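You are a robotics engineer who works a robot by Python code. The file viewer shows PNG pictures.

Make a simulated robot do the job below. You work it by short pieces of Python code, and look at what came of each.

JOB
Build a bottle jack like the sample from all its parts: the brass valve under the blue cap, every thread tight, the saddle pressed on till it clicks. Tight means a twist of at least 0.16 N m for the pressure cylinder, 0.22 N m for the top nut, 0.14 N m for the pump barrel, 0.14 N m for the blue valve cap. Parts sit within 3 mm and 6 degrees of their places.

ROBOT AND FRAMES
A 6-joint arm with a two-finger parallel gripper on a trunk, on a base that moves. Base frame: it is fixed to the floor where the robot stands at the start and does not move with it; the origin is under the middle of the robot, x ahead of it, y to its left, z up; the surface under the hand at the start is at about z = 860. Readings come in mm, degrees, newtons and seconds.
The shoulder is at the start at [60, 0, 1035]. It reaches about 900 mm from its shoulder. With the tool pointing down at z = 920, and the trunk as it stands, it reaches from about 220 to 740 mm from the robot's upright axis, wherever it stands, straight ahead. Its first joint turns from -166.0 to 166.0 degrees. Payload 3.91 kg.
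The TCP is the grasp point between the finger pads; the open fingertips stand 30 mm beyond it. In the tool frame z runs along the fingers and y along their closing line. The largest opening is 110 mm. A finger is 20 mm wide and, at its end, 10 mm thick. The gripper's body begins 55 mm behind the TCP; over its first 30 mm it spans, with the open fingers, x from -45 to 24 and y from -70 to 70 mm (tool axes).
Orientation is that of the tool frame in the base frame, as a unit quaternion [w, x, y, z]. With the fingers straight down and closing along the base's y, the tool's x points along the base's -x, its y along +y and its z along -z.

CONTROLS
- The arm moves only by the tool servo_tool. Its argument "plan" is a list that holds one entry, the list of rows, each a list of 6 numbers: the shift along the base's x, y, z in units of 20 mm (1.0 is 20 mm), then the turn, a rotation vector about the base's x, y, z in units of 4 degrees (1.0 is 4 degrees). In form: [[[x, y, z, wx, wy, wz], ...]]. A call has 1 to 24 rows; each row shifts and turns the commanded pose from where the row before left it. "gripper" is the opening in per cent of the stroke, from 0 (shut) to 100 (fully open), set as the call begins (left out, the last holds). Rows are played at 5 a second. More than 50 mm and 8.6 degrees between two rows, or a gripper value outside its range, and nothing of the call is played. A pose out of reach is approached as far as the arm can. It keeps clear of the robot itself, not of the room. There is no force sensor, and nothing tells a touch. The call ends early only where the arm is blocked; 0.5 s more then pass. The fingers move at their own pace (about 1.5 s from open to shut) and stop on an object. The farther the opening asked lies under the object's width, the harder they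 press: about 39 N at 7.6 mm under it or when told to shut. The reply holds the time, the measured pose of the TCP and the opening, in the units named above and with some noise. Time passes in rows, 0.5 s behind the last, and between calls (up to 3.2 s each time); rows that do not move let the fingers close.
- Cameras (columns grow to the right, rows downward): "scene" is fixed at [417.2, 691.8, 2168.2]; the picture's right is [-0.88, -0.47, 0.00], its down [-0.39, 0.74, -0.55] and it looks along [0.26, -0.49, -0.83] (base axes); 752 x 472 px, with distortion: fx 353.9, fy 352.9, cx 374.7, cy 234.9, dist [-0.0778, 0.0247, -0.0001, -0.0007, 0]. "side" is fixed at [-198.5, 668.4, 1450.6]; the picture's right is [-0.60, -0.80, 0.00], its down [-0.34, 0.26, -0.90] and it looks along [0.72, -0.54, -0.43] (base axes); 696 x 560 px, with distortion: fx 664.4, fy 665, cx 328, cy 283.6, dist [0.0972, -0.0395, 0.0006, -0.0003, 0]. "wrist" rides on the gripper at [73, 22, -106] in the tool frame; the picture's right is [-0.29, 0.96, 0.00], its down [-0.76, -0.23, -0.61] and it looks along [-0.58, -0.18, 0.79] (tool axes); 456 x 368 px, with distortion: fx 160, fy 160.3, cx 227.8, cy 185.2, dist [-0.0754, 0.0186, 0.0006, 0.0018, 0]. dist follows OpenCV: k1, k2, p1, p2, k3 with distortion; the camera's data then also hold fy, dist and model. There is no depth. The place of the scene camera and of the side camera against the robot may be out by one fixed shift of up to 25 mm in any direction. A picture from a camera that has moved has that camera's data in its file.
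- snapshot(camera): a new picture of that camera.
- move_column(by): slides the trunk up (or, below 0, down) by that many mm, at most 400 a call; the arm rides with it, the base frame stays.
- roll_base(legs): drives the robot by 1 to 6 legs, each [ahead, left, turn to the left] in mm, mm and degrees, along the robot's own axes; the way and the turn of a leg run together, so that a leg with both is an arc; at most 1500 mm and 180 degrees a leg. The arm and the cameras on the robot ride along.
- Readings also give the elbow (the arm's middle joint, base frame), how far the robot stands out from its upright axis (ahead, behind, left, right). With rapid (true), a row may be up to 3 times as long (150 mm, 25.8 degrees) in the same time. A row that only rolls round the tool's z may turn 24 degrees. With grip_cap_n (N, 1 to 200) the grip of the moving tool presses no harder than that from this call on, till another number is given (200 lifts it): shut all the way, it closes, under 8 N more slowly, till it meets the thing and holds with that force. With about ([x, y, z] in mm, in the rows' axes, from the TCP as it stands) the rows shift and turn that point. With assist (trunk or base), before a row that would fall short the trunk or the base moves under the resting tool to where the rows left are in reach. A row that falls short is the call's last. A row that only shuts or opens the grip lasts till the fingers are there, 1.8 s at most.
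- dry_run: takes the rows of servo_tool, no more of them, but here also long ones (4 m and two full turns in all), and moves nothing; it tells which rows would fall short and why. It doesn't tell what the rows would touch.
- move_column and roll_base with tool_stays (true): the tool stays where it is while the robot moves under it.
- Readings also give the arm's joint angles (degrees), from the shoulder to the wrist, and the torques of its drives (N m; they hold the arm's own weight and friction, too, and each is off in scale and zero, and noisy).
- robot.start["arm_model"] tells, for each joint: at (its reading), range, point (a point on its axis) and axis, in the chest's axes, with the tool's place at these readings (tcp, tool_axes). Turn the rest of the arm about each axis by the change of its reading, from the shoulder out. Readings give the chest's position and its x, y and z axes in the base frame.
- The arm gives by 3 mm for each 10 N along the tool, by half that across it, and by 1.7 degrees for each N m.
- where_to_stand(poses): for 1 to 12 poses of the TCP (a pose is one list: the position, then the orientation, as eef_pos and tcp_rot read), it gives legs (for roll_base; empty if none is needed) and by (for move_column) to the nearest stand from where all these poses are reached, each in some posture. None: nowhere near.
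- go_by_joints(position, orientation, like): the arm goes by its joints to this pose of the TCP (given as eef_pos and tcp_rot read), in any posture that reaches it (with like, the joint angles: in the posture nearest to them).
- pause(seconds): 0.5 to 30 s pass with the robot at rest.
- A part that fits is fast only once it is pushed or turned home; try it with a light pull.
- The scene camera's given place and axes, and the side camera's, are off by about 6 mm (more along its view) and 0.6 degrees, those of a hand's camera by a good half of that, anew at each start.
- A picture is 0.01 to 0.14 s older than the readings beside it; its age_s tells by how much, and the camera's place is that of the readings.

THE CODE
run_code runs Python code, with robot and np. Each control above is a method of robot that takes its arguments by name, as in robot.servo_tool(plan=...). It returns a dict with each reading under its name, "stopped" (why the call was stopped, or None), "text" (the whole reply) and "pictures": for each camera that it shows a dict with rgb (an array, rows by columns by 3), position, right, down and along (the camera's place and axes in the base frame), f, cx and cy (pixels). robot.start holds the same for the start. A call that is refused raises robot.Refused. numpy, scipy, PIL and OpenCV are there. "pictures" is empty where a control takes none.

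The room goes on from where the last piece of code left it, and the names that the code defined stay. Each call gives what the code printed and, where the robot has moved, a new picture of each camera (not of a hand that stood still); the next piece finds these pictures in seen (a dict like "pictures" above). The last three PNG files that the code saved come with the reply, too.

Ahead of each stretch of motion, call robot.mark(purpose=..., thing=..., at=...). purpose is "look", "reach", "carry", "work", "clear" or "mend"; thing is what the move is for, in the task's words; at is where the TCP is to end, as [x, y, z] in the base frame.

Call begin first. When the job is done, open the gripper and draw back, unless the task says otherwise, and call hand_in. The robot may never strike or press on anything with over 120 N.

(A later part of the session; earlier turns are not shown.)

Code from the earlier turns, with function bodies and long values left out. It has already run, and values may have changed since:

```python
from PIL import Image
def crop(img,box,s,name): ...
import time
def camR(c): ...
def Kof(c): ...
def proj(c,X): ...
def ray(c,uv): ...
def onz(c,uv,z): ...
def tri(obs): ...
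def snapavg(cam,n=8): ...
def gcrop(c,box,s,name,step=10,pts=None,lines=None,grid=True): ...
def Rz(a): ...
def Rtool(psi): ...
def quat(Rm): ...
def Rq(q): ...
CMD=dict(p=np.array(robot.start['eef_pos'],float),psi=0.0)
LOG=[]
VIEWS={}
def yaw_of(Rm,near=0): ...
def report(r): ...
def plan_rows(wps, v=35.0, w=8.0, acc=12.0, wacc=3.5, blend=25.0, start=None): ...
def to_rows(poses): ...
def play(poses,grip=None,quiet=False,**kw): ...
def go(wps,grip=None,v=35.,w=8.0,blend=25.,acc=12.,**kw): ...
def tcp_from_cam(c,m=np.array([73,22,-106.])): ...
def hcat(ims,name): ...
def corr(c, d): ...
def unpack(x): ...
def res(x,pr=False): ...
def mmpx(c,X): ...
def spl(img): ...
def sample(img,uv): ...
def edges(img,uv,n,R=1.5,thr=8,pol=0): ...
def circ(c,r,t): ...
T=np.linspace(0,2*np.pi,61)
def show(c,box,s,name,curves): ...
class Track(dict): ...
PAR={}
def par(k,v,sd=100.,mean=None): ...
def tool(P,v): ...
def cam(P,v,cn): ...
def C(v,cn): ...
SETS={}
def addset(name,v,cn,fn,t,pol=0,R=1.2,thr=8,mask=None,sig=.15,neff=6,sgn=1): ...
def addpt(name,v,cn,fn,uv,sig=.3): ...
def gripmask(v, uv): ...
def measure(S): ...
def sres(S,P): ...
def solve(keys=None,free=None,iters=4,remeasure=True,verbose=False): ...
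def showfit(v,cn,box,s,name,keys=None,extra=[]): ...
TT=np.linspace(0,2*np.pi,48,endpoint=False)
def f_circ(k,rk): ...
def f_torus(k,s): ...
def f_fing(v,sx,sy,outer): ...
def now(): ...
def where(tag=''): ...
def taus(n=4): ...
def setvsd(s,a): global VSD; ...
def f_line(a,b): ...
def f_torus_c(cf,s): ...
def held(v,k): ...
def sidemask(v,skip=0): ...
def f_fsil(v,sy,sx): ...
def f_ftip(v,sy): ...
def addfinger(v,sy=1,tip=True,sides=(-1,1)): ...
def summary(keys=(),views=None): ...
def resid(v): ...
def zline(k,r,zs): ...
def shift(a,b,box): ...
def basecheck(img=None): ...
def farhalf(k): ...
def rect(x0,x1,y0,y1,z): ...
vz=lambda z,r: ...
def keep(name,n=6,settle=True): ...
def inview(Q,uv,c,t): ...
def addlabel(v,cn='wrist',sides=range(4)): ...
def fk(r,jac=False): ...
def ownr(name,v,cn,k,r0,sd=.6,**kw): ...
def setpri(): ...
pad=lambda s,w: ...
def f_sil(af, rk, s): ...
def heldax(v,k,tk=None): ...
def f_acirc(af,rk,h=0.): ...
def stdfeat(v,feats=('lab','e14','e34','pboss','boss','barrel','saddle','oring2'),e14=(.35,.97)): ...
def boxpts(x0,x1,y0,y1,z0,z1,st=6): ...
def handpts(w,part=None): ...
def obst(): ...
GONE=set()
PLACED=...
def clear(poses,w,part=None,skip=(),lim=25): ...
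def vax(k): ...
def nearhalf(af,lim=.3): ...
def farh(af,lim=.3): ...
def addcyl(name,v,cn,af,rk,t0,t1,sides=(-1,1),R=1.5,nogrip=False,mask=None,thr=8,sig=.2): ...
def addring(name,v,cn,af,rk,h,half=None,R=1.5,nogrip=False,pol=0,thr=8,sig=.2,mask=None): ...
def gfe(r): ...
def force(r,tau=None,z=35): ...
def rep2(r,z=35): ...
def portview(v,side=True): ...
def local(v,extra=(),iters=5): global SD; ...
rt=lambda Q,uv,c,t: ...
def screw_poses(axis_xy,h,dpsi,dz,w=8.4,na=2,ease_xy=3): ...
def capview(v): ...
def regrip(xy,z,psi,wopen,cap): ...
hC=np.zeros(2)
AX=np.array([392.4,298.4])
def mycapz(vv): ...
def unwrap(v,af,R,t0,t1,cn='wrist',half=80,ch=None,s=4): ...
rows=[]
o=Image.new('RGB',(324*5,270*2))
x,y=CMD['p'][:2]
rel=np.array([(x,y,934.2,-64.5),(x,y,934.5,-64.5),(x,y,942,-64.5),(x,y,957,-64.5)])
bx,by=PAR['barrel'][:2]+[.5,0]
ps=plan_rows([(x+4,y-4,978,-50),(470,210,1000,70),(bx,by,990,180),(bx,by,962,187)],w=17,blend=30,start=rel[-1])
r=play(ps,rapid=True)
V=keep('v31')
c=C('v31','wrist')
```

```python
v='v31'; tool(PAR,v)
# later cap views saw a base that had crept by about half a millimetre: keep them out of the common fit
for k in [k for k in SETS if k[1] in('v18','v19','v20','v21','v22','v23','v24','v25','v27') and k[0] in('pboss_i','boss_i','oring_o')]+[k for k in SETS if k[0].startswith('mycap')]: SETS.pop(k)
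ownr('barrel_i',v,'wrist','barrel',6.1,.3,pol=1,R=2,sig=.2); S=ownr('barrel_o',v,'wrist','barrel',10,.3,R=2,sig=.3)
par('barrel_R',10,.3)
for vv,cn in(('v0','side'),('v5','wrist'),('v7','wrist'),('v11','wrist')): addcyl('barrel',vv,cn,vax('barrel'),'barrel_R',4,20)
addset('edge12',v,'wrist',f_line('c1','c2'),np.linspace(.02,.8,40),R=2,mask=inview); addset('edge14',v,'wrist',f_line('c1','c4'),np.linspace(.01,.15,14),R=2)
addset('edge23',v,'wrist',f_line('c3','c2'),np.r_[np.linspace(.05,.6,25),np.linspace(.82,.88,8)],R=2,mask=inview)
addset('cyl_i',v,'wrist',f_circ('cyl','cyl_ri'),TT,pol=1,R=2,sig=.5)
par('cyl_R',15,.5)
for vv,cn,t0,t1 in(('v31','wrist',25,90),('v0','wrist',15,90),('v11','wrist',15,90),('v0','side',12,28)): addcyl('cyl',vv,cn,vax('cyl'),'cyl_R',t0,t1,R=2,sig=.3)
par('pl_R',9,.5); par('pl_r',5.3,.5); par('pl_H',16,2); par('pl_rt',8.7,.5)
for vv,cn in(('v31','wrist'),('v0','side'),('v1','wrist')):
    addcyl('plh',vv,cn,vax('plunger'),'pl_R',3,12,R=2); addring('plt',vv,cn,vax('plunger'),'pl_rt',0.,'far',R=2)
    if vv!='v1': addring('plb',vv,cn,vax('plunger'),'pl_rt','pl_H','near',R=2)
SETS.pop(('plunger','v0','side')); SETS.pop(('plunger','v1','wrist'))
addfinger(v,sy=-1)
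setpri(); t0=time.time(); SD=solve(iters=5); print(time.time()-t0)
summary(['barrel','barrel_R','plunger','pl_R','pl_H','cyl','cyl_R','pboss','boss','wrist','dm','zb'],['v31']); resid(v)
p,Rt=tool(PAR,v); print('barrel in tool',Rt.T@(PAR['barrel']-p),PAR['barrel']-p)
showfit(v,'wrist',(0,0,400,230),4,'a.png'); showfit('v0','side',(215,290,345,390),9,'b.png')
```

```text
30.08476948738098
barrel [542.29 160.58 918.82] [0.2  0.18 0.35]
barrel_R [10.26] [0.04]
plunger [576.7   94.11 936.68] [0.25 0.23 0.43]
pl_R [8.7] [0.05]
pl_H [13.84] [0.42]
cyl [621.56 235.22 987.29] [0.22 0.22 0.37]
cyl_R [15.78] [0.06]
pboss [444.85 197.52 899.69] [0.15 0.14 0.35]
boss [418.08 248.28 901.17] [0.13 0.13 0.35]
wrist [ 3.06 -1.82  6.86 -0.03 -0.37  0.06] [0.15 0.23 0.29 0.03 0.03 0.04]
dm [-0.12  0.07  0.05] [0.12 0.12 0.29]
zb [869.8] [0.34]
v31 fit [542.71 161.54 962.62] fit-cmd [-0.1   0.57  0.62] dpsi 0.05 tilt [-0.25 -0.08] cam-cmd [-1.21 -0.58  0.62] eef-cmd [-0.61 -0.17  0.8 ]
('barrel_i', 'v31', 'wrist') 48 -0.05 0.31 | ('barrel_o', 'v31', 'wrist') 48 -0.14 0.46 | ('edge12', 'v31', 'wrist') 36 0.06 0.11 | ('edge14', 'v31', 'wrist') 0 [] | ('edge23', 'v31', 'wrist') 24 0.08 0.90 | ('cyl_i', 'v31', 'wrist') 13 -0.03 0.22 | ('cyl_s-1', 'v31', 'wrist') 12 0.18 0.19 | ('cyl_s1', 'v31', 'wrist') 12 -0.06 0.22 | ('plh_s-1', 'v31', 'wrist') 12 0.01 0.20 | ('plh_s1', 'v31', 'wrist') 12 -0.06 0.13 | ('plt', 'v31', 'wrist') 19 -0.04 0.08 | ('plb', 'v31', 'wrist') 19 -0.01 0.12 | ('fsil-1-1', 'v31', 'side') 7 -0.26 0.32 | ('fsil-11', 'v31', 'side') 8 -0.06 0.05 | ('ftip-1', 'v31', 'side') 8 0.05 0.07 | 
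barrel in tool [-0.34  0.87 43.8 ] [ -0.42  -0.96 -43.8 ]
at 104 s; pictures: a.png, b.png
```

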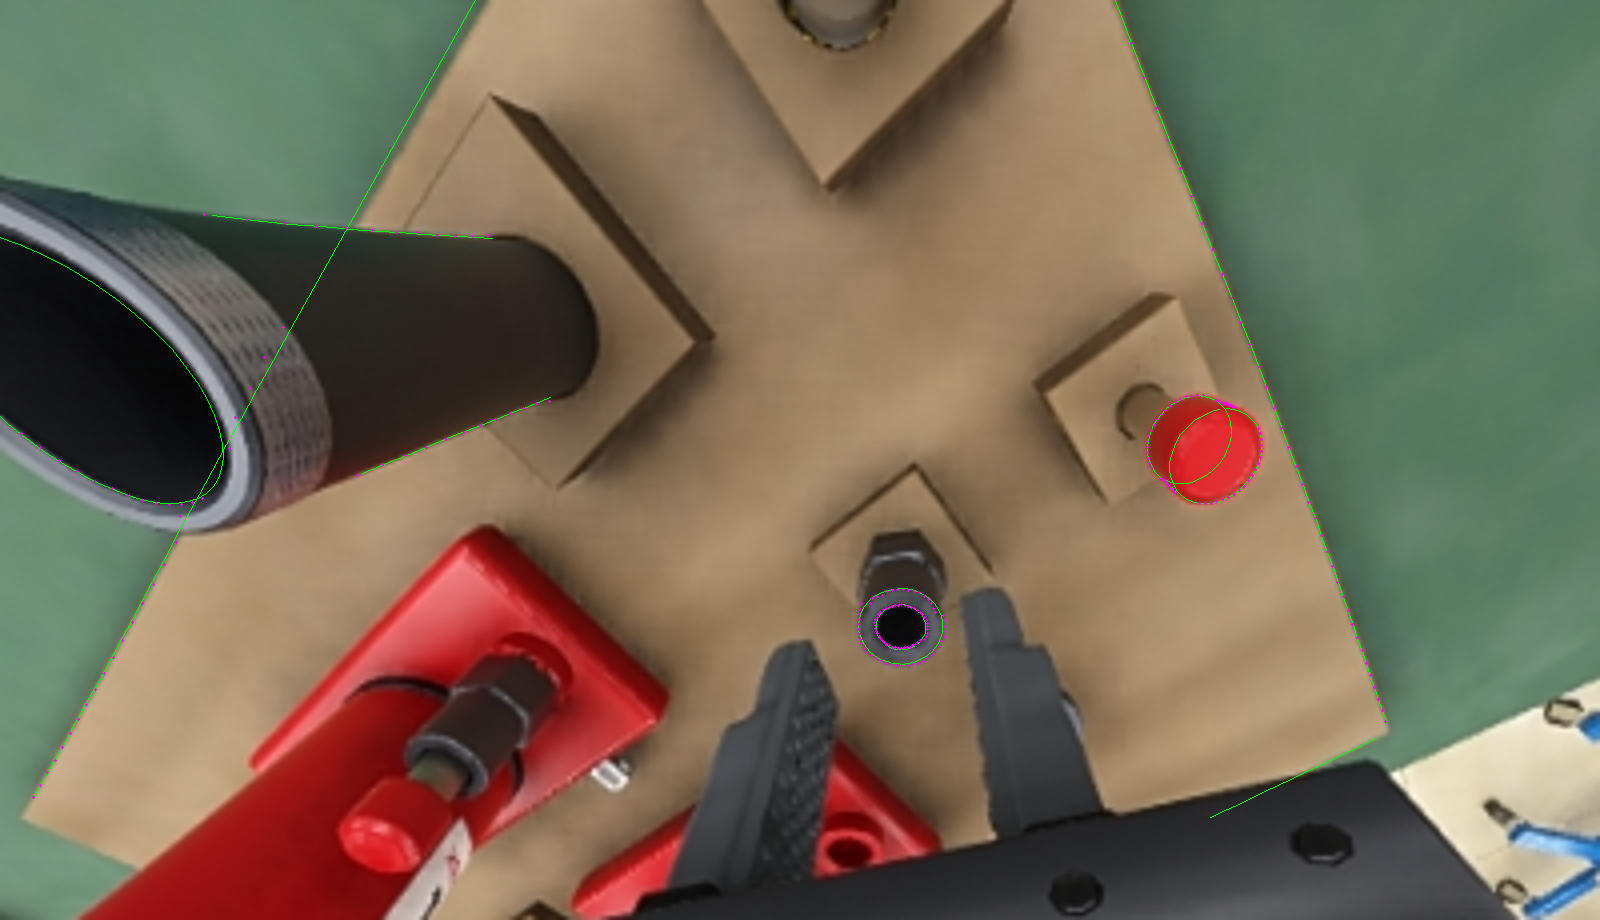

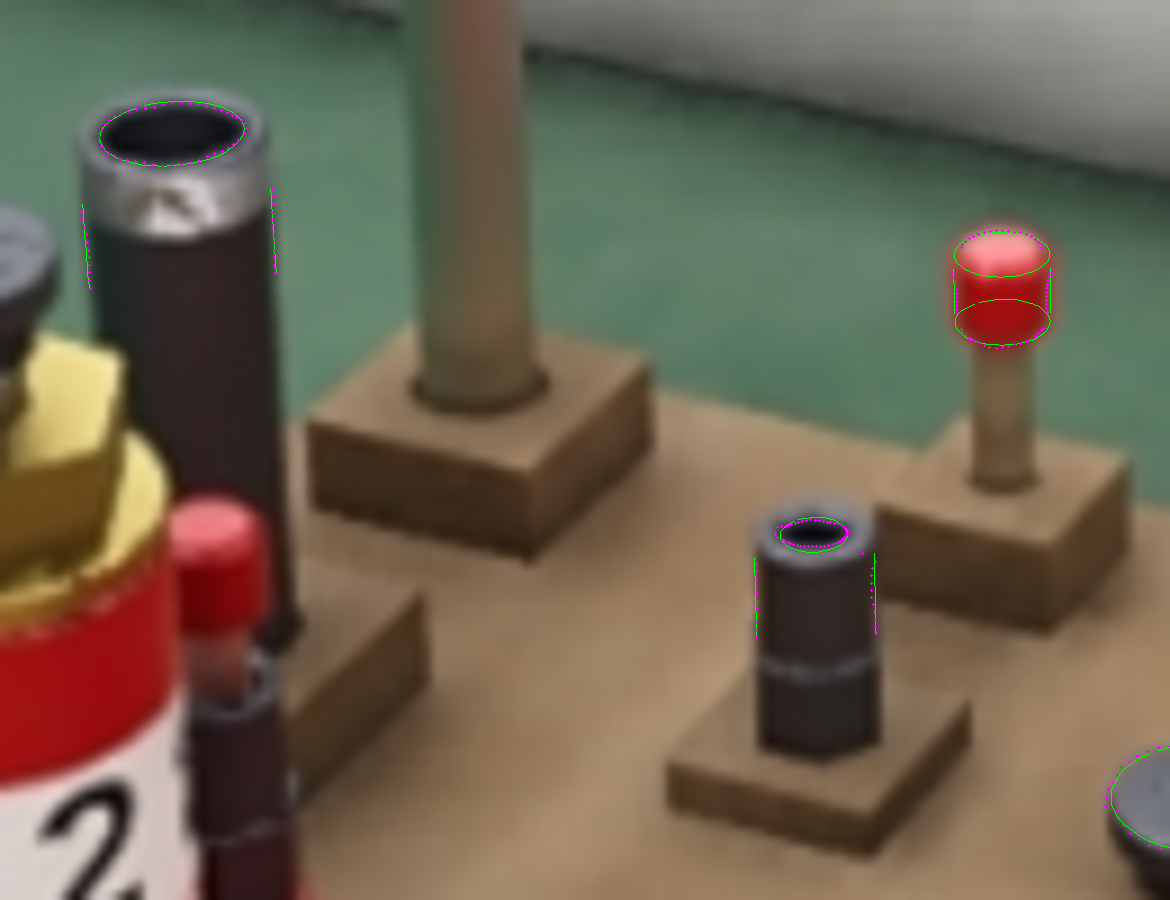

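```python
x,y=CMD['p'][:2]+[-.3,-.7]
r=go([(x,y,948,187),(x,y,928.3,187)],v=16,acc=6,blend=4,grip=29)
V=keep('v32',settle=False); v='v32'; tool(PAR,v)
ownr('barrel_i',v,'wrist','barrel',6.1,.3,pol=1,R=2,sig=.2)['nogrip']=True; ownr('barrel_o',v,'wrist','barrel',10,.3,R=2,sig=.3)['nogrip']=True
addset('edge12',v,'wrist',f_line('c1','c2'),np.linspace(.02,.7,40),R=2,mask=inview)
addcyl('cyl',v,'wrist',vax('cyl'),'cyl_R',45,90,R=2,sig=.3)
addcyl('plh',v,'wrist',vax('plunger'),'pl_R',3,12,R=2); addring('plt',v,'wrist',vax('plunger'),'pl_rt',0.,'far',R=2); addring('plb',v,'wrist',vax('plunger'),'pl_rt','pl_H','near',R=2)
addfinger(v,sy=-1)
local(v); summary([],[v]); resid(v)
p,Rt=tool(PAR,v); print('barrel in tool',Rt.T@(PAR['barrel']-p),PAR['barrel']-p)
hcat([showfit(v,'wrist',(170,110,350,210),6,None),showfit(v,'side',(275,320,335,390),8,None)],'a.png')
```

```text
t=105.2 pos=[542.6 160.3 928.7] cmd=[542.51 160.27 928.3 ] psi=187.00/187.00 tilt=[-0.22 -0.13] w=28.9 stop=None
   q=[-18.3, 43.0, 0.0, 75.5, 0.0, 61.7, -168.7] tau=[0.06, -16.57, -0.06, -5.93, -0.01, -0.04, -0.06] chest=[-0.0, 0.4, 1035.2]
v32 tau [0.06, -16.57, -0.06, -5.93, -0.01, -0.04, -0.06] w 28.9 eef [542.6, 160.3, 928.7]
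v32 fit [542.51 160.32 928.12] fit-cmd [ 0.    0.06 -0.18] dpsi 0.05 tilt [-0.24 -0.14] cam-cmd [-0.73  0.53 -1.19] eef-cmd [0.09 0.03 0.4 ]
('barrel_i', 'v32', 'wrist') 48 -0.12 0.46 | ('barrel_o', 'v32', 'wrist') 48 -0.13 0.54 | ('edge12', 'v32', 'wrist') 34 -0.05 0.35 | ('cyl_s-1', 'v32', 'wrist') 12 0.10 0.19 | ('cyl_s1', 'v32', 'wrist') 12 -0.23 0.21 | ('plh_s-1', 'v32', 'wrist') 12 0.25 0.07 | ('plh_s1', 'v32', 'wrist') 12 -0.18 0.08 | ('plt', 'v32', 'wrist') 19 -0.05 0.16 | ('plb', 'v32', 'wrist') 19 -0.07 0.14 | ('fsil-1-1', 'v32', 'side') 8 0.15 0.09 | ('fsil-11', 'v32', 'side') 8 0.09 0.06 | ('ftip-1', 'v32', 'side') 8 -0.05 0.08 | 
barrel in tool [-0.15 -0.3   9.29] [-0.22  0.26 -9.29]
at 105 s; pictures: scene, wrist, side, a.png
```

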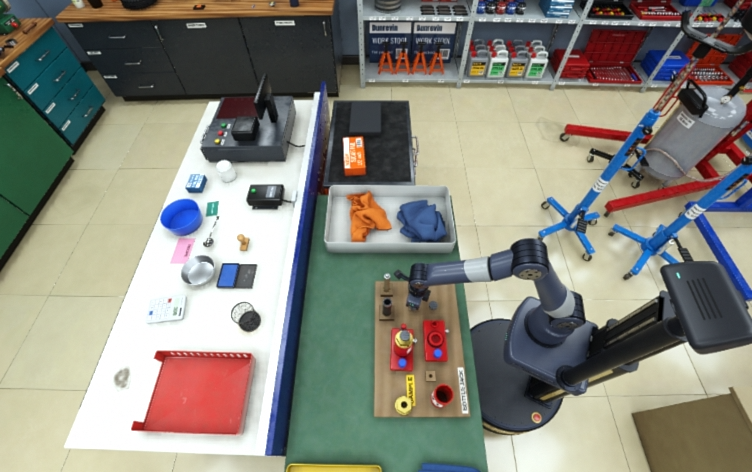

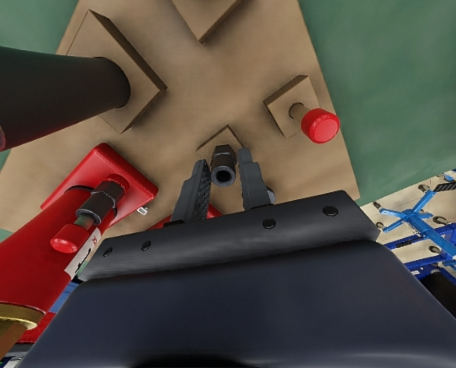

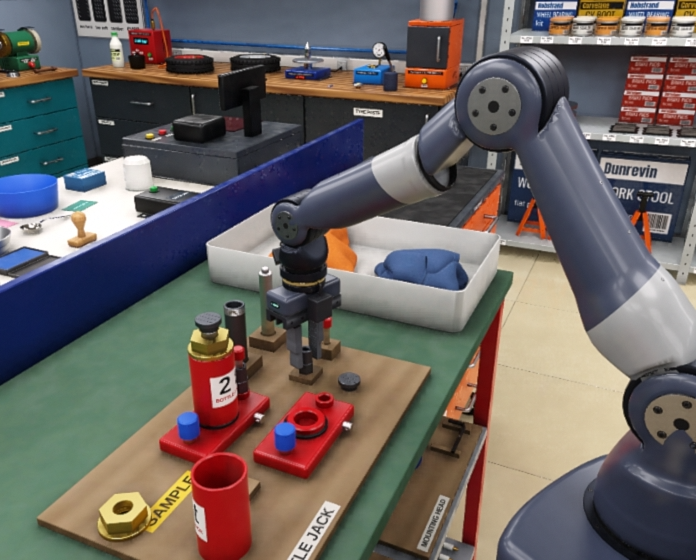

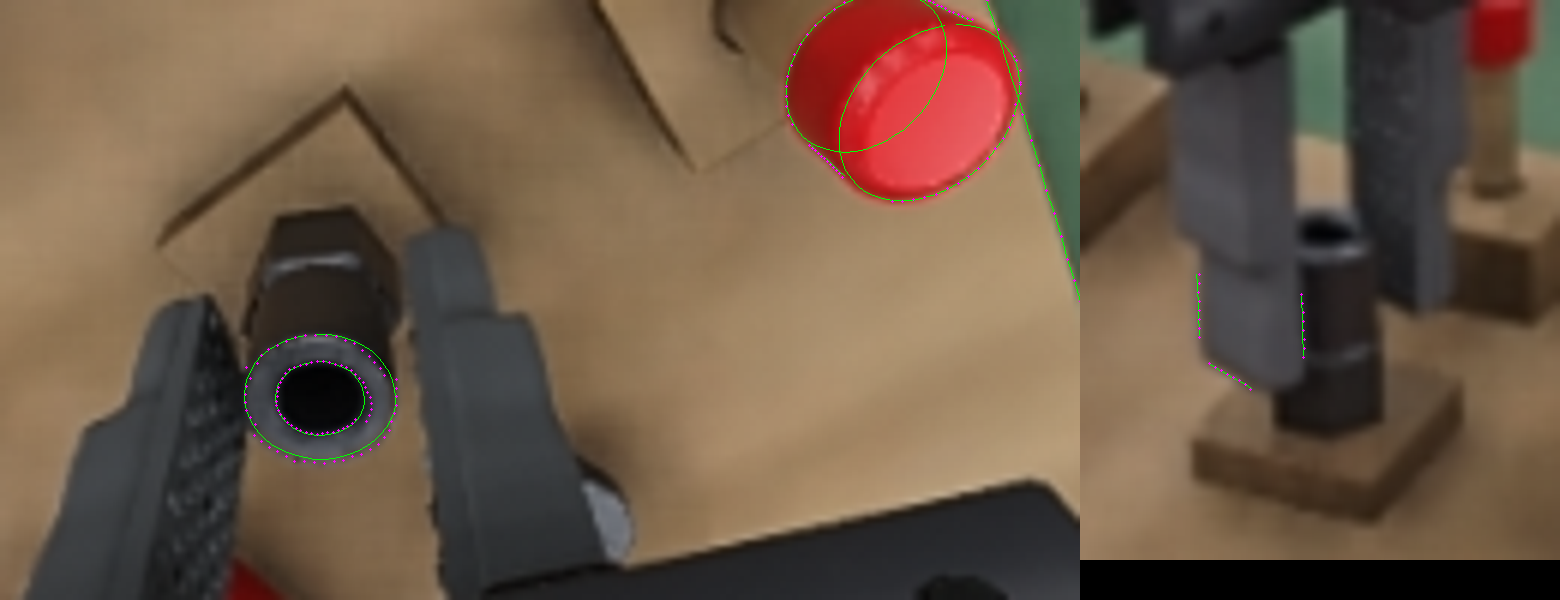

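```python
p0=CMD['p'].copy()
r=play([(*p0,187)]*3,grip=0,grip_cap_n=18)
assert 18<r['gripper_width']<22
GONE.add('barrel'); x,y=p0[:2]; tx,ty=PAR['pboss'][:2]+[.7,.2]
ps=plan_rows([(x,y,978,187),(tx,ty,978,193),(tx,ty,967,193)],v=28,acc=10,blend=22)
clear(ps,20,part=(11,9,58.5))
robot.mark(purpose='carry',thing='pump barrel',at=[tx,ty,953])
r=play(ps)
V=keep('v33'); v='v33'
hcat([gcrop(V['wrist'],(130,70,330,220),5,None,grid=False),gcrop(V['side'],(295,345,355,420),10,None,grid=False)],'a.png')
```

```text
t=106.6 pos=[541.8 160.  928.9] cmd=[542.51 160.27 928.3 ] psi=187.00/187.00 tilt=[ 0.01 -0.11] w=21.7 stop=None
   q=[-18.4, 43.0, 0.0, 75.7, -0.1, 61.3, -168.6] tau=[-0.36, -16.69, 0.08, -5.72, 0.1, 0.0, -0.02] chest=[-0.0, 0.3, 1035.2]
clearance {('part', 'pboss'): (8.0, [446.0, 198.0, 967.0, 193.0]), ('part', 'oring'): (20.3, [446.0, 198.0, 967.0, 193.0]), ('part', 'boss'): (22.4, [446.0, 198.0, 967.0, 193.0])}
t=108.7 pos=[445.3 197.1 967.2] cmd=[445.55 197.72 967.  ] psi=193.33/193.00 tilt=[ 0.01 -0.11] w=20.5 stop=None
   q=[-27.1, 29.8, 0.0, 90.1, -0.1, 60.1, -166.2] tau=[0.06, -14.1, -0.13, -6.07, -0.02, -0.09, -0.07] chest=[-0.2, 0.4, 1035.2]
v33 tau [-0.11, -13.69, -0.07, -6.12, -0.04, 0.04, -0.02] w 20.5 eef [445.2, 197.3, 967.2]
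at 109 s; pictures: scene, wrist, side, a.png
```

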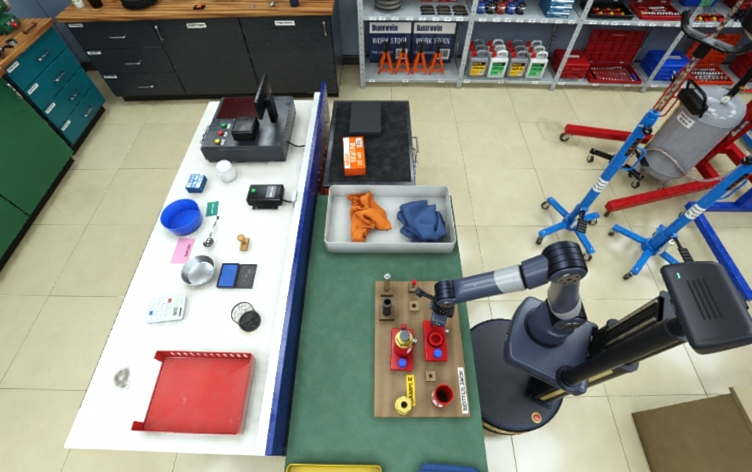

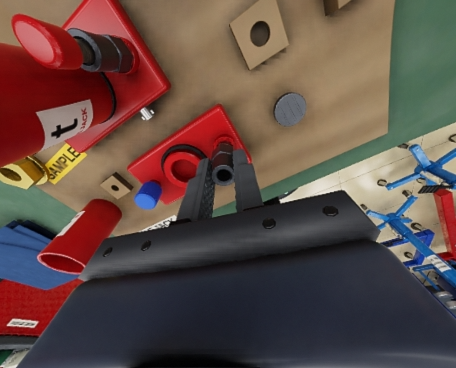

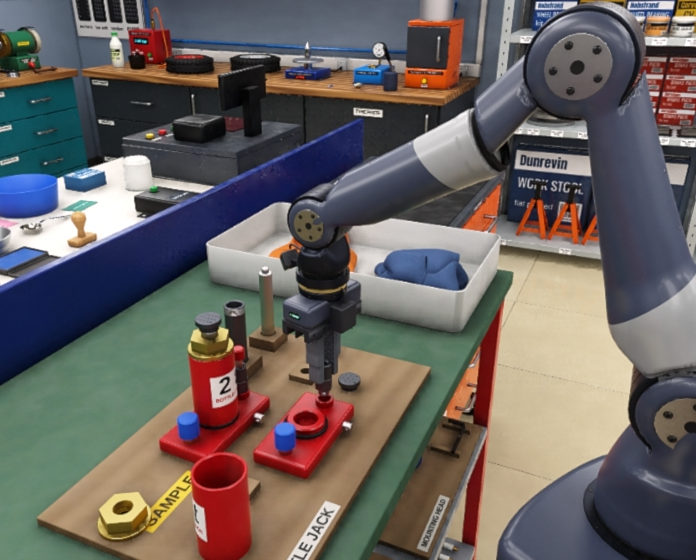

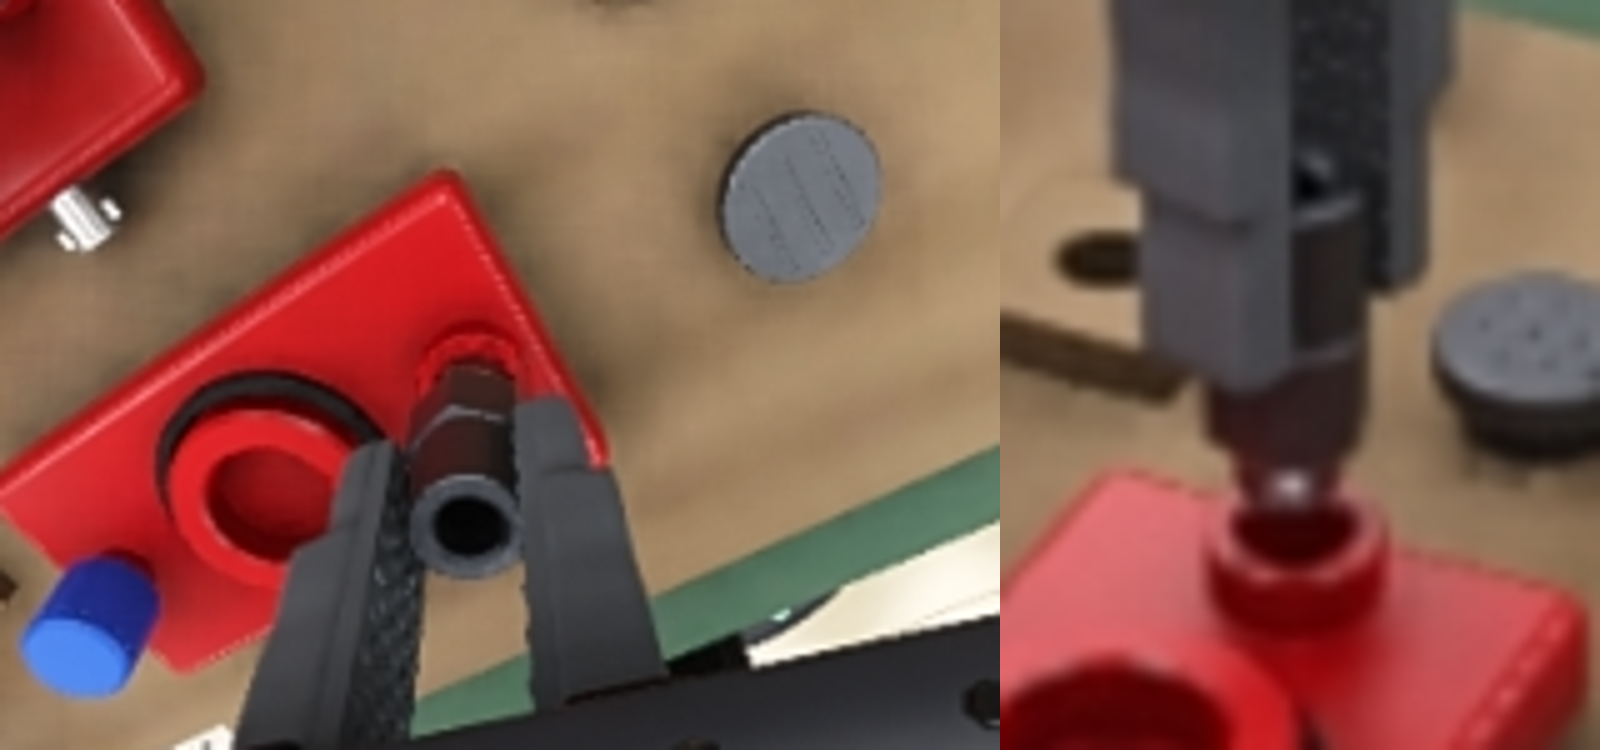

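```python
PB=PAR['pboss']+[.06,.08,0]
v='v33'; stdfeat(v,('saddle',))
addset('edge12',v,'wrist',f_line('c1','c2'),np.linspace(.02,.45,30),R=2,mask=inview); addset('edge14',v,'wrist',f_line('c1','c4'),np.linspace(.01,.35,25),R=2)
addset('vhole',v,'wrist',f_circ('vhole','vhole_r'),TT,pol=1,R=2); addset('nut_i',v,'wrist',f_circ('nut','nut_ri'),TT,pol=1,R=2,sig=.25,mask=inview)
addset('res_i',v,'wrist',f_circ('res','res_ri'),TT,pol=1,R=2,sig=.4)
par('h_barrel',[-.15,0,9.3],[1,.5,.7]); par('t_barrel',[0,0],[1,.4]); ax=heldax(v,'h_barrel','t_barrel')
par('hb_ri',6.2,.3); par('hb_ro',10.1,.3); par('stub_r',8,.5)
addring('hb_i',v,'wrist',ax,'hb_ri',0.,nogrip=True,pol=1); addring('hb_o',v,'wrist',ax,'hb_ro',0.,'far',nogrip=True)
addcyl('hb',v,'side',ax,'barrel_R',8,20,mask=lambda Q,uv,c,t:uv[:,0]>326); addcyl('stub',v,'side',ax,'stub_r',42,46,R=1.2)
addfinger(v,sy=-1)
local(v,['h_barrel','t_barrel','hb_ri','hb_ro','stub_r']); summary(['h_barrel','t_barrel','stub_r'],[v]); resid(v)
a,u=ax(PAR); print('stub end - boss',a+49*u-PB)
ex=[f_acirc(ax,'stub_r',49.)(PAR,None,T),circ(PB,8.5,T),circ(PB,13,T)]
hcat([showfit(v,'wrist',(200,125,250,195),11,None,extra=ex),showfit(v,'side',(300,355,350,415),13,None,extra=ex)],'a.png'); showfit(v,'wrist',(0,0,420,280),3,'b.png')
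```

```text
h_barrel [-0.03  0.41 10.21] [0.31 0.15 0.48]
t_barrel [-0.52  0.02] [0.46 0.37]
stub_r [8.9] [0.12]
v33 fit [445.13 197.99 966.2 ] fit-cmd [-0.42  0.27 -0.8 ] dpsi 0.40 tilt [ 0.02 -0.06] cam-cmd [-1.43 -0.1  -0.93] eef-cmd [-0.35 -0.42  0.2 ]
('saddle', 'v33', 'wrist') 48 -0.05 0.29 | ('edge12', 'v33', 'wrist') 26 -0.01 0.12 | ('edge14', 'v33', 'wrist') 25 -0.05 0.06 | ('vhole', 'v33', 'wrist') 48 0.08 0.11 | ('nut_i', 'v33', 'wrist') 37 0.03 0.18 | ('res_i', 'v33', 'wrist') 36 0.21 0.47 | ('hb_i', 'v33', 'wrist') 48 -0.02 0.43 | ('hb_o', 'v33', 'wrist') 19 -0.08 0.31 | ('hb_s-1', 'v33', 'side') 11 0.24 0.24 | ('hb_s1', 'v33', 'side') 0 [] | ('stub_s-1', 'v33', 'side') 10 -0.14 0.49 | ('stub_s1', 'v33', 'side') 9 -0.08 0.17 | ('fsil-1-1', 'v33', 'side') 8 -0.19 0.34 | ('fsil-11', 'v33', 'side') 8 -0.19 0.02 | ('ftip-1', 'v33', 'side') 8 -0.20 0.61 | 
stub end - boss [-0.12 -0.21  7.3 ]
at 109 s; pictures: a.png, b.png
```

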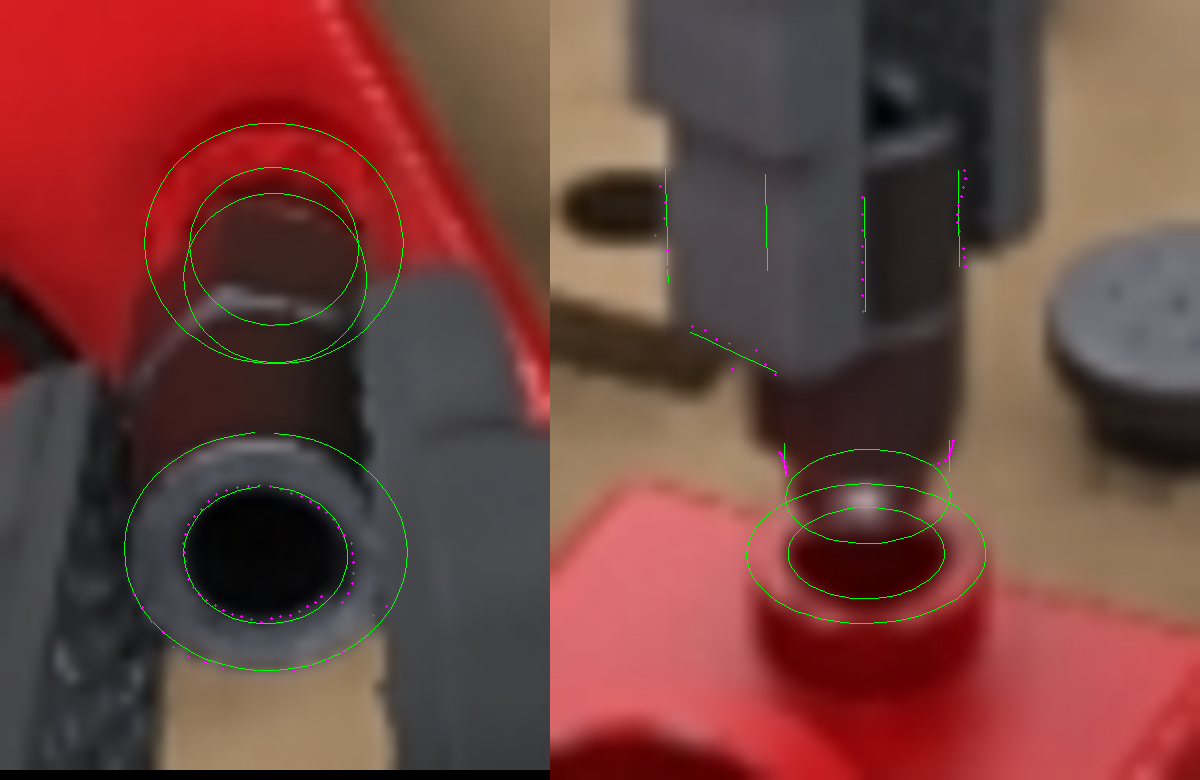

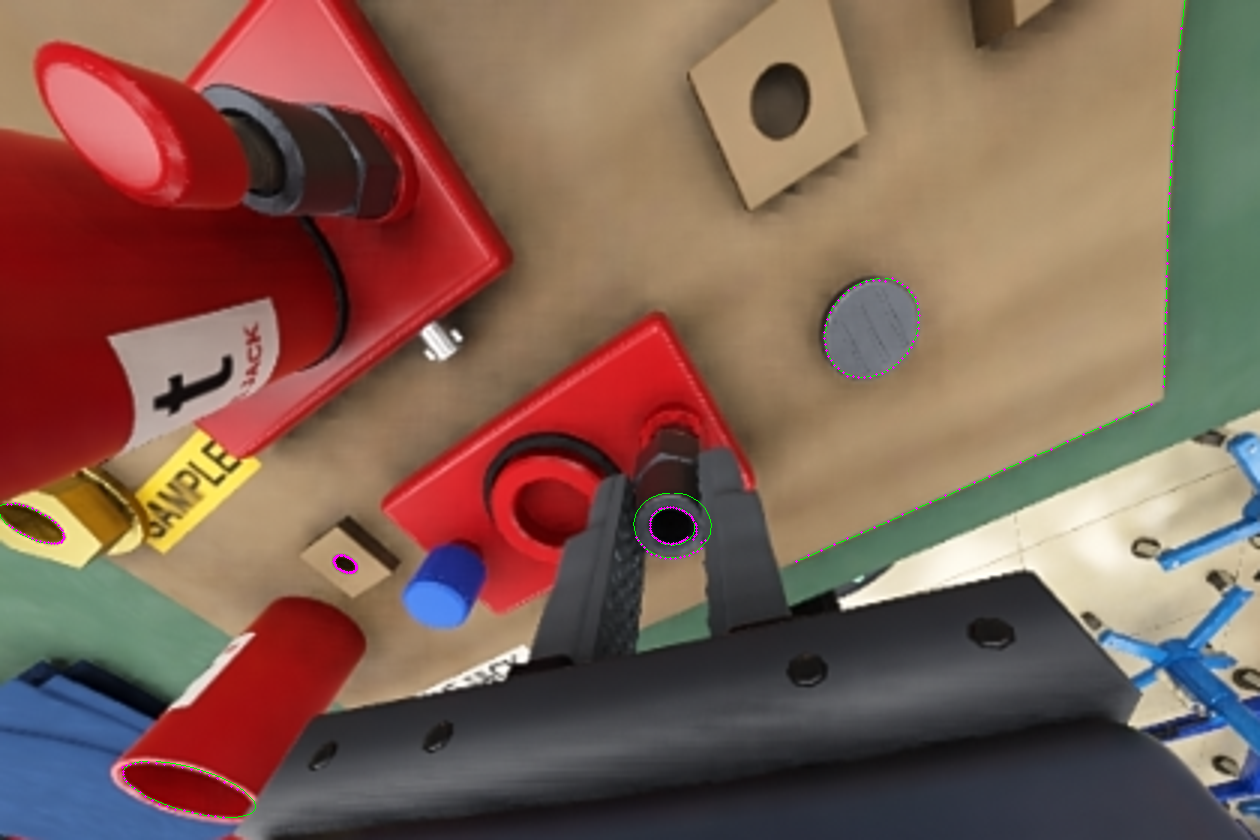

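```python
x,y=CMD['p'][:2]+[.1,.15]
r=go([(x,y,956.3,193)],v=4,acc=2); rep2(r,58); p,_=where()
F=force(r,z=58)
if F[2]<4:
    r=go([(x,y,952.6,193)],v=2.5,acc=2); rep2(r,58); where()
V=keep('v34',settle=False)
hcat([gcrop(V['wrist'],(200,125,250,195),10,None,grid=False),gcrop(V['side'],(300,355,350,415),12,None,grid=False)],'a.png')
```

```text
t=110.4 pos=[444.1 197.8 958.1] cmd=[445.65 197.87 956.3 ] psi=193.33/193.00 tilt=[ 0.01 -0.11] w=20.5 stop=None
   q=[-27.1, 30.7, 0.0, 90.6, 0.0, 58.8, -166.2] tau=[0.43, -12.7, -0.03, -5.66, -0.11, -0.42, -0.05] chest=[-0.6, 0.4, 1035.3]
   F,Tz [-1.86 -0.35  2.98 -0.01]
 true [444.44 197.91 955.34] err [-1.21  0.04 -0.96] psi 193.42 tilt [-0.08 -0.08]
t=110.9 pos=[444.5 197.  955.1] cmd=[445.65 197.87 952.6 ] psi=193.44/193.00 tilt=[-0.21 -0.14] w=20.5 stop=None
   q=[-27.2, 31.0, 0.0, 90.7, 0.0, 58.4, -166.1] tau=[-0.5, -11.32, 0.17, -6.0, 0.11, -0.52, -0.06] chest=[-0.6, 0.2, 1035.3]
   F,Tz [-1.81 -1.69  4.86 -0.03]
 true [444.05 197.58 954.18] err [-1.6  -0.29  1.58] psi 193.35 tilt [-0.19 -0.15]
v34 tau [-0.5, -11.32, 0.17, -6.0, 0.11, -0.52, -0.06] w 20.5 eef [444.5, 197.0, 955.1]
at 111 s; pictures: scene, wrist, side, a.png
```

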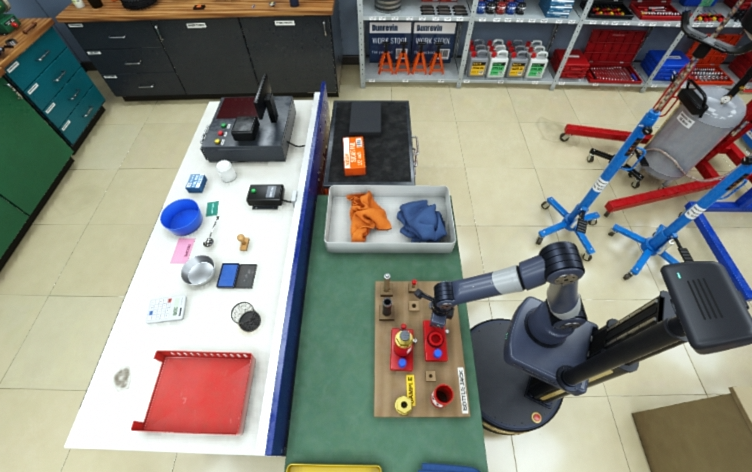

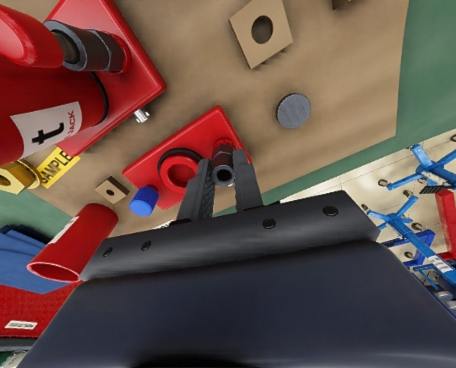

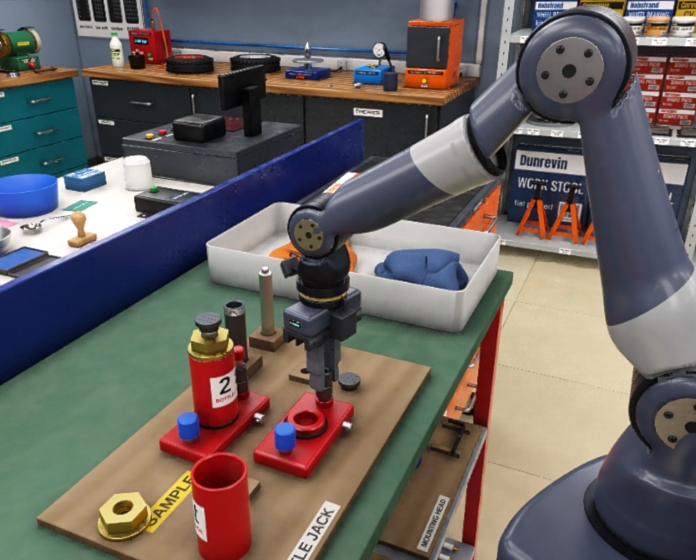

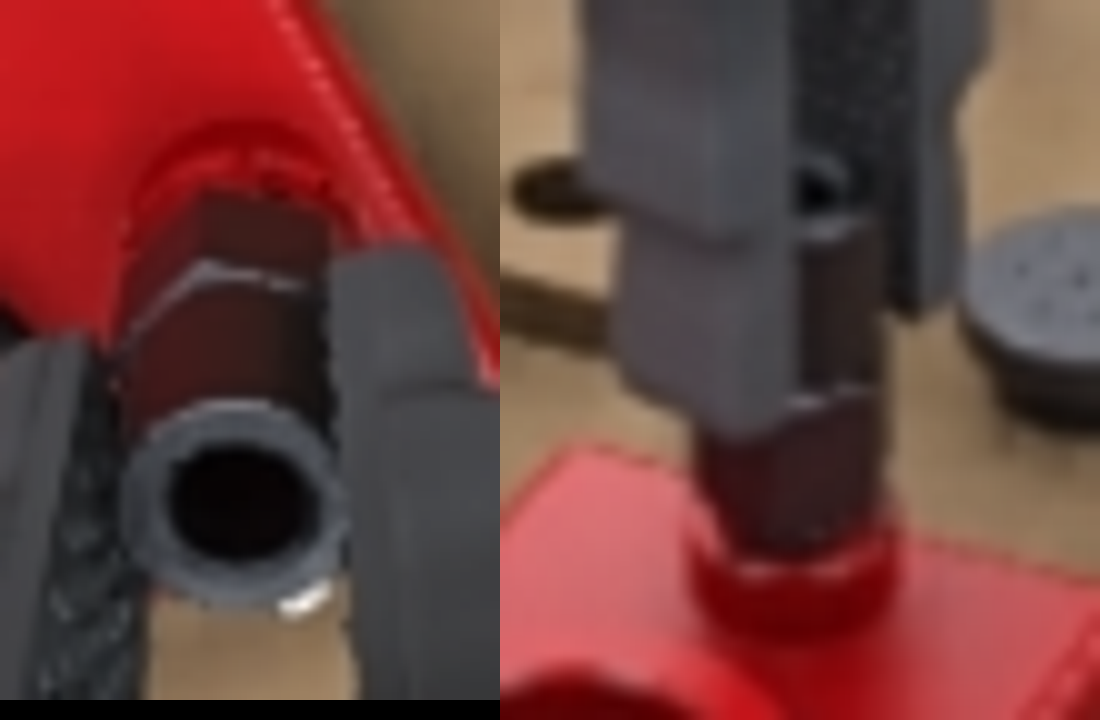

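```python
def roll_poses(dpsi,xy=None,z=None,w=18.):
    p=CMD['p'].copy(); a=CMD['psi']; pre=[]
    if xy is not None: p[:2]=xy
    if z is not None: p[2]=z
    if np.abs(p-CMD['p']).max()>1e-9: a+=np.sign(dpsi)*min(6,abs(dpsi)/2); pre=[np.r_[p,a]]
    rest=CMD['psi']+dpsi-a; n=max(1,int(np.ceil(abs(rest)/w+.5)))
    sp=np.ones(n); sp[-1]=.5 if n>1 else 1
    if not pre and n>2: sp[0]=.5
    s=np.cumsum(sp)/sp.sum()
    return np.array(pre+[np.r_[p,a+rest*q] for q in s])
AX=CMD['p'][:2]+[-.55,-.35]
robot.mark(purpose='work',thing='pump barrel',at=[*AX,949])
ps=roll_poses(-130,AX,952.0,w=14); clear(ps,21,skip=('pboss',))
r=play(ps); rep2(r,55); where()
V=keep('v35',settle=False); basecheck(V['side']['rgb'])
hcat([gcrop(V['wrist'],(200,125,250,195),10,None,grid=False),gcrop(V['side'],(300,355,350,415),12,None,grid=False)],'a.png')
```

```text
clearance {('fing', 'boss'): (22.2, [445.0, 198.0, 952.0, 183.0])}
t=113.5 pos=[444.3 196.9 954.6] cmd=[445.1  197.52 952.  ] psi=63.34/63.00 tilt=[0.1  0.06] w=20.5 stop=None
   q=[-27.1, 30.9, 0.0, 90.9, 0.0, 58.2, -36.1] tau=[-0.74, -11.96, 0.25, -4.47, 0.23, 0.04, 0.0] chest=[-0.4, 0.3, 1035.3]
   F,Tz [ 0.46 -1.05  4.18  0.03]
 true [444.   198.31 953.32] err [-1.09  0.79  1.32] psi 63.39 tilt [ 0.01 -0.04]
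v35 tau [-0.74, -11.96, 0.25, -4.47, 0.23, 0.04, 0.0] w 20.5 eef [444.3, 196.9, 954.6]
{'port': (27.75, 12.41), 'corner1': (-0.38, -0.09), 'corner2': (-0.42, -0.0), 'knob': (-0.35, 0.11), 'corner3': (-0.11, 0.18), 'scap': (-0.07, -0.01), 'saddle': (-0.04, -0.02)}
at 113 s; pictures: scene, wrist, side, a.png
```

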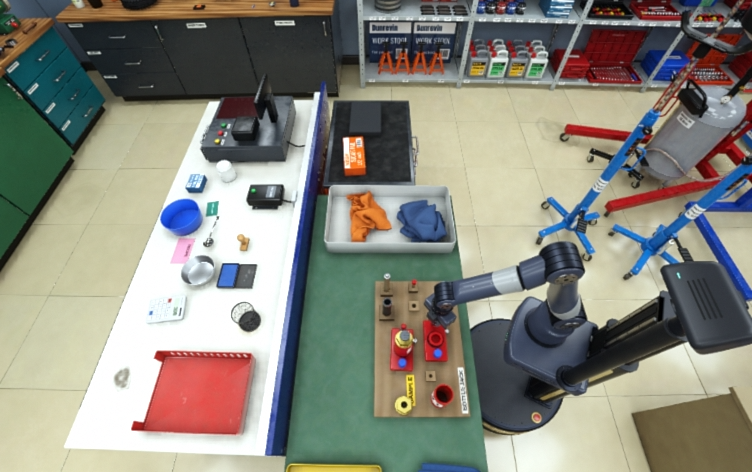

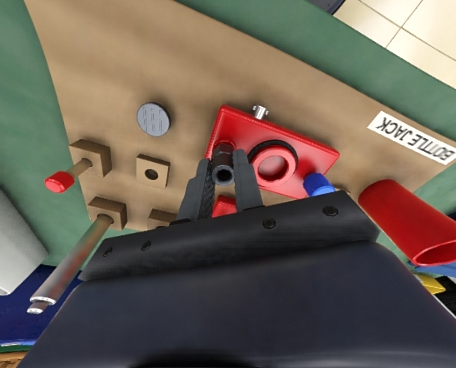

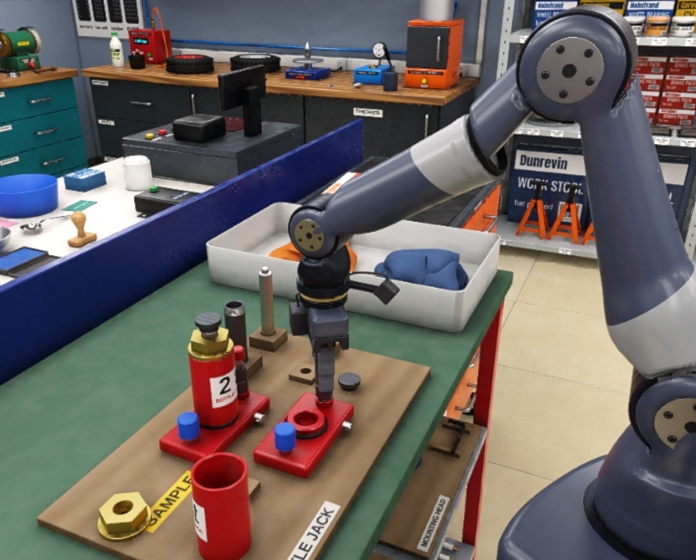

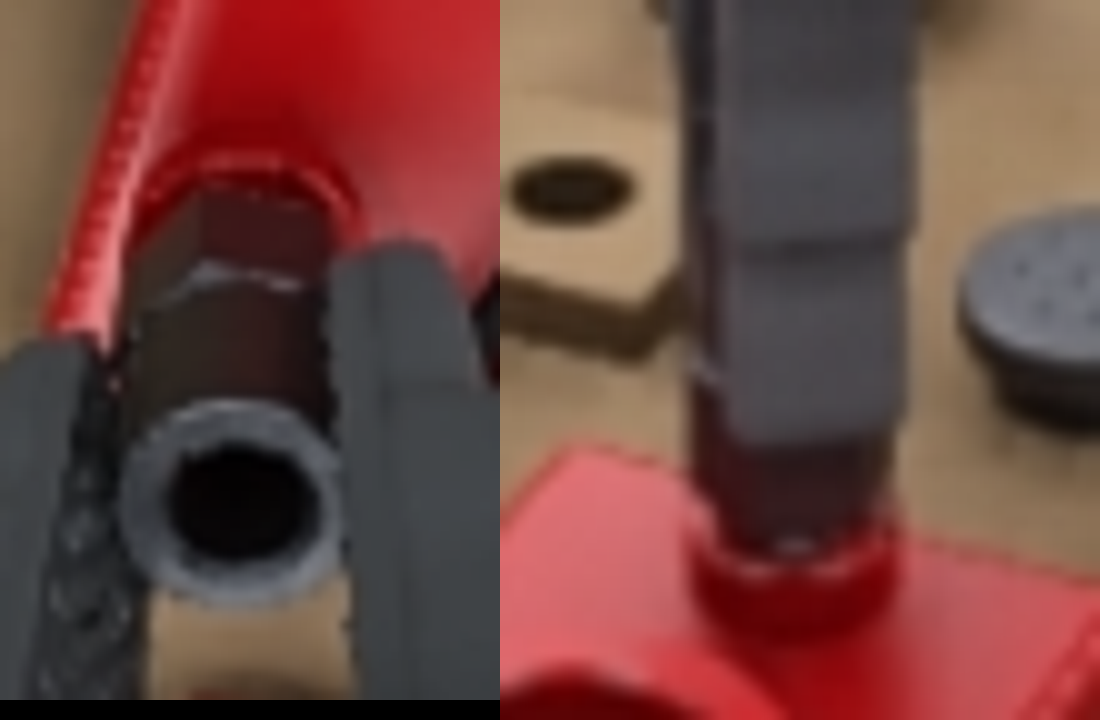

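```python
def regrip(xy,z,psi,wopen,cap):
    p=np.r_[xy,z]; a=CMD['psi']; n=int(np.ceil(abs(psi-a)/23.))+1
    k=np.arange(n); sp=np.minimum(1,np.minimum((k+1)/2,(n-k)/2)); s=np.cumsum(sp)/sp.sum()
    assert abs(psi-a)*np.diff(np.r_[0,s]).max()<24
    ps=np.vstack([[np.r_[(p+CMD['p'])/2,a]],[np.r_[p,a]],np.c_[np.tile(p,(n,1)),a+(psi-a)*s]])
    r=play(ps,grip=wopen,quiet=True)
    if r['stopped']: return r
    return play([np.r_[p,psi]],grip=0,grip_cap_n=cap)
r=play(roll_poses(-203,AX,951.2)); rep2(r,55); where()
assert not r['stopped'] and force(r,z=55)[3]<.12
r=regrip(AX,952.8,193,30,18); rep2(r,55)
r=play(roll_poses(-333,AX,950.6)); rep2(r,55); where()
V=keep('v36',settle=False); basecheck(V['side']['rgb'])
hcat([gcrop(V['wrist'],(200,125,250,195),10,None,grid=False),gcrop(V['side'],(300,355,350,415),12,None,grid=False)],'a.png')
```

```text
t=116.4 pos=[444.8 197.4 953.4] cmd=[445.1  197.52 951.2 ] psi=-139.50/-140.00 tilt=[0. 0.] w=20.5 stop=None
   q=[-27.2, 31.0, 0.0, 91.0, 0.0, 57.9, 166.7] tau=[-0.84, -11.97, -0.24, -4.37, 0.18, 0.0, 0.02] chest=[-0.4, 0.3, 1035.3]
   F,Tz [ 0.27 -0.97  4.42  0.04]
 true [443.79 197.17 953.67] err [-1.31 -0.35  2.47] psi -139.40 tilt [-0.11  0.02]
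t=121.7 pos=[444.1 197.4 953.2] cmd=[445.1  197.52 952.8 ] psi=193.21/193.00 tilt=[0. 0.] w=20.6 stop=None
   q=[-27.2, 31.1, 0.0, 90.9, 0.0, 57.9, -166.1] tau=[-1.05, -13.01, 0.05, -4.95, 0.32, 0.11, -0.05] chest=[-0.2, 0.2, 1035.3]
   F,Tz [ 0.95 -1.41  1.79 -0.03]
t=126.3 pos=[444.5 198.5 952.3] cmd=[445.1  197.52 950.6 ] psi=-140.23/-140.00 tilt=[0.11 0.04] w=20.2 stop=None
   q=[-27.1, 31.2, 0.0, 91.0, 0.1, 57.7, 167.2] tau=[0.83, -12.78, -0.12, -5.01, -0.34, 0.17, 0.02] chest=[-0.4, 0.6, 1035.3]
   F,Tz [-0.42  1.67  1.84  0.06]
 true [445.95 196.95 950.72] err [ 0.85 -0.57  0.12] psi -140.10 tilt [0.06 0.09]
v36 tau [0.83, -12.78, -0.12, -5.01, -0.34, 0.17, 0.02] w 20.2 eef [444.5, 198.5, 952.3]
{'port': (27.69, 12.39), 'corner1': (-0.44, -0.05), 'corner2': (-0.5, -0.0), 'knob': (-0.4, 0.14), 'corner3': (-0.18, 0.17), 'scap': (-0.08, 0.02), 'saddle': (-0.03, -0.02)}
at 126 s; pictures: scene, wrist, side, a.png
```

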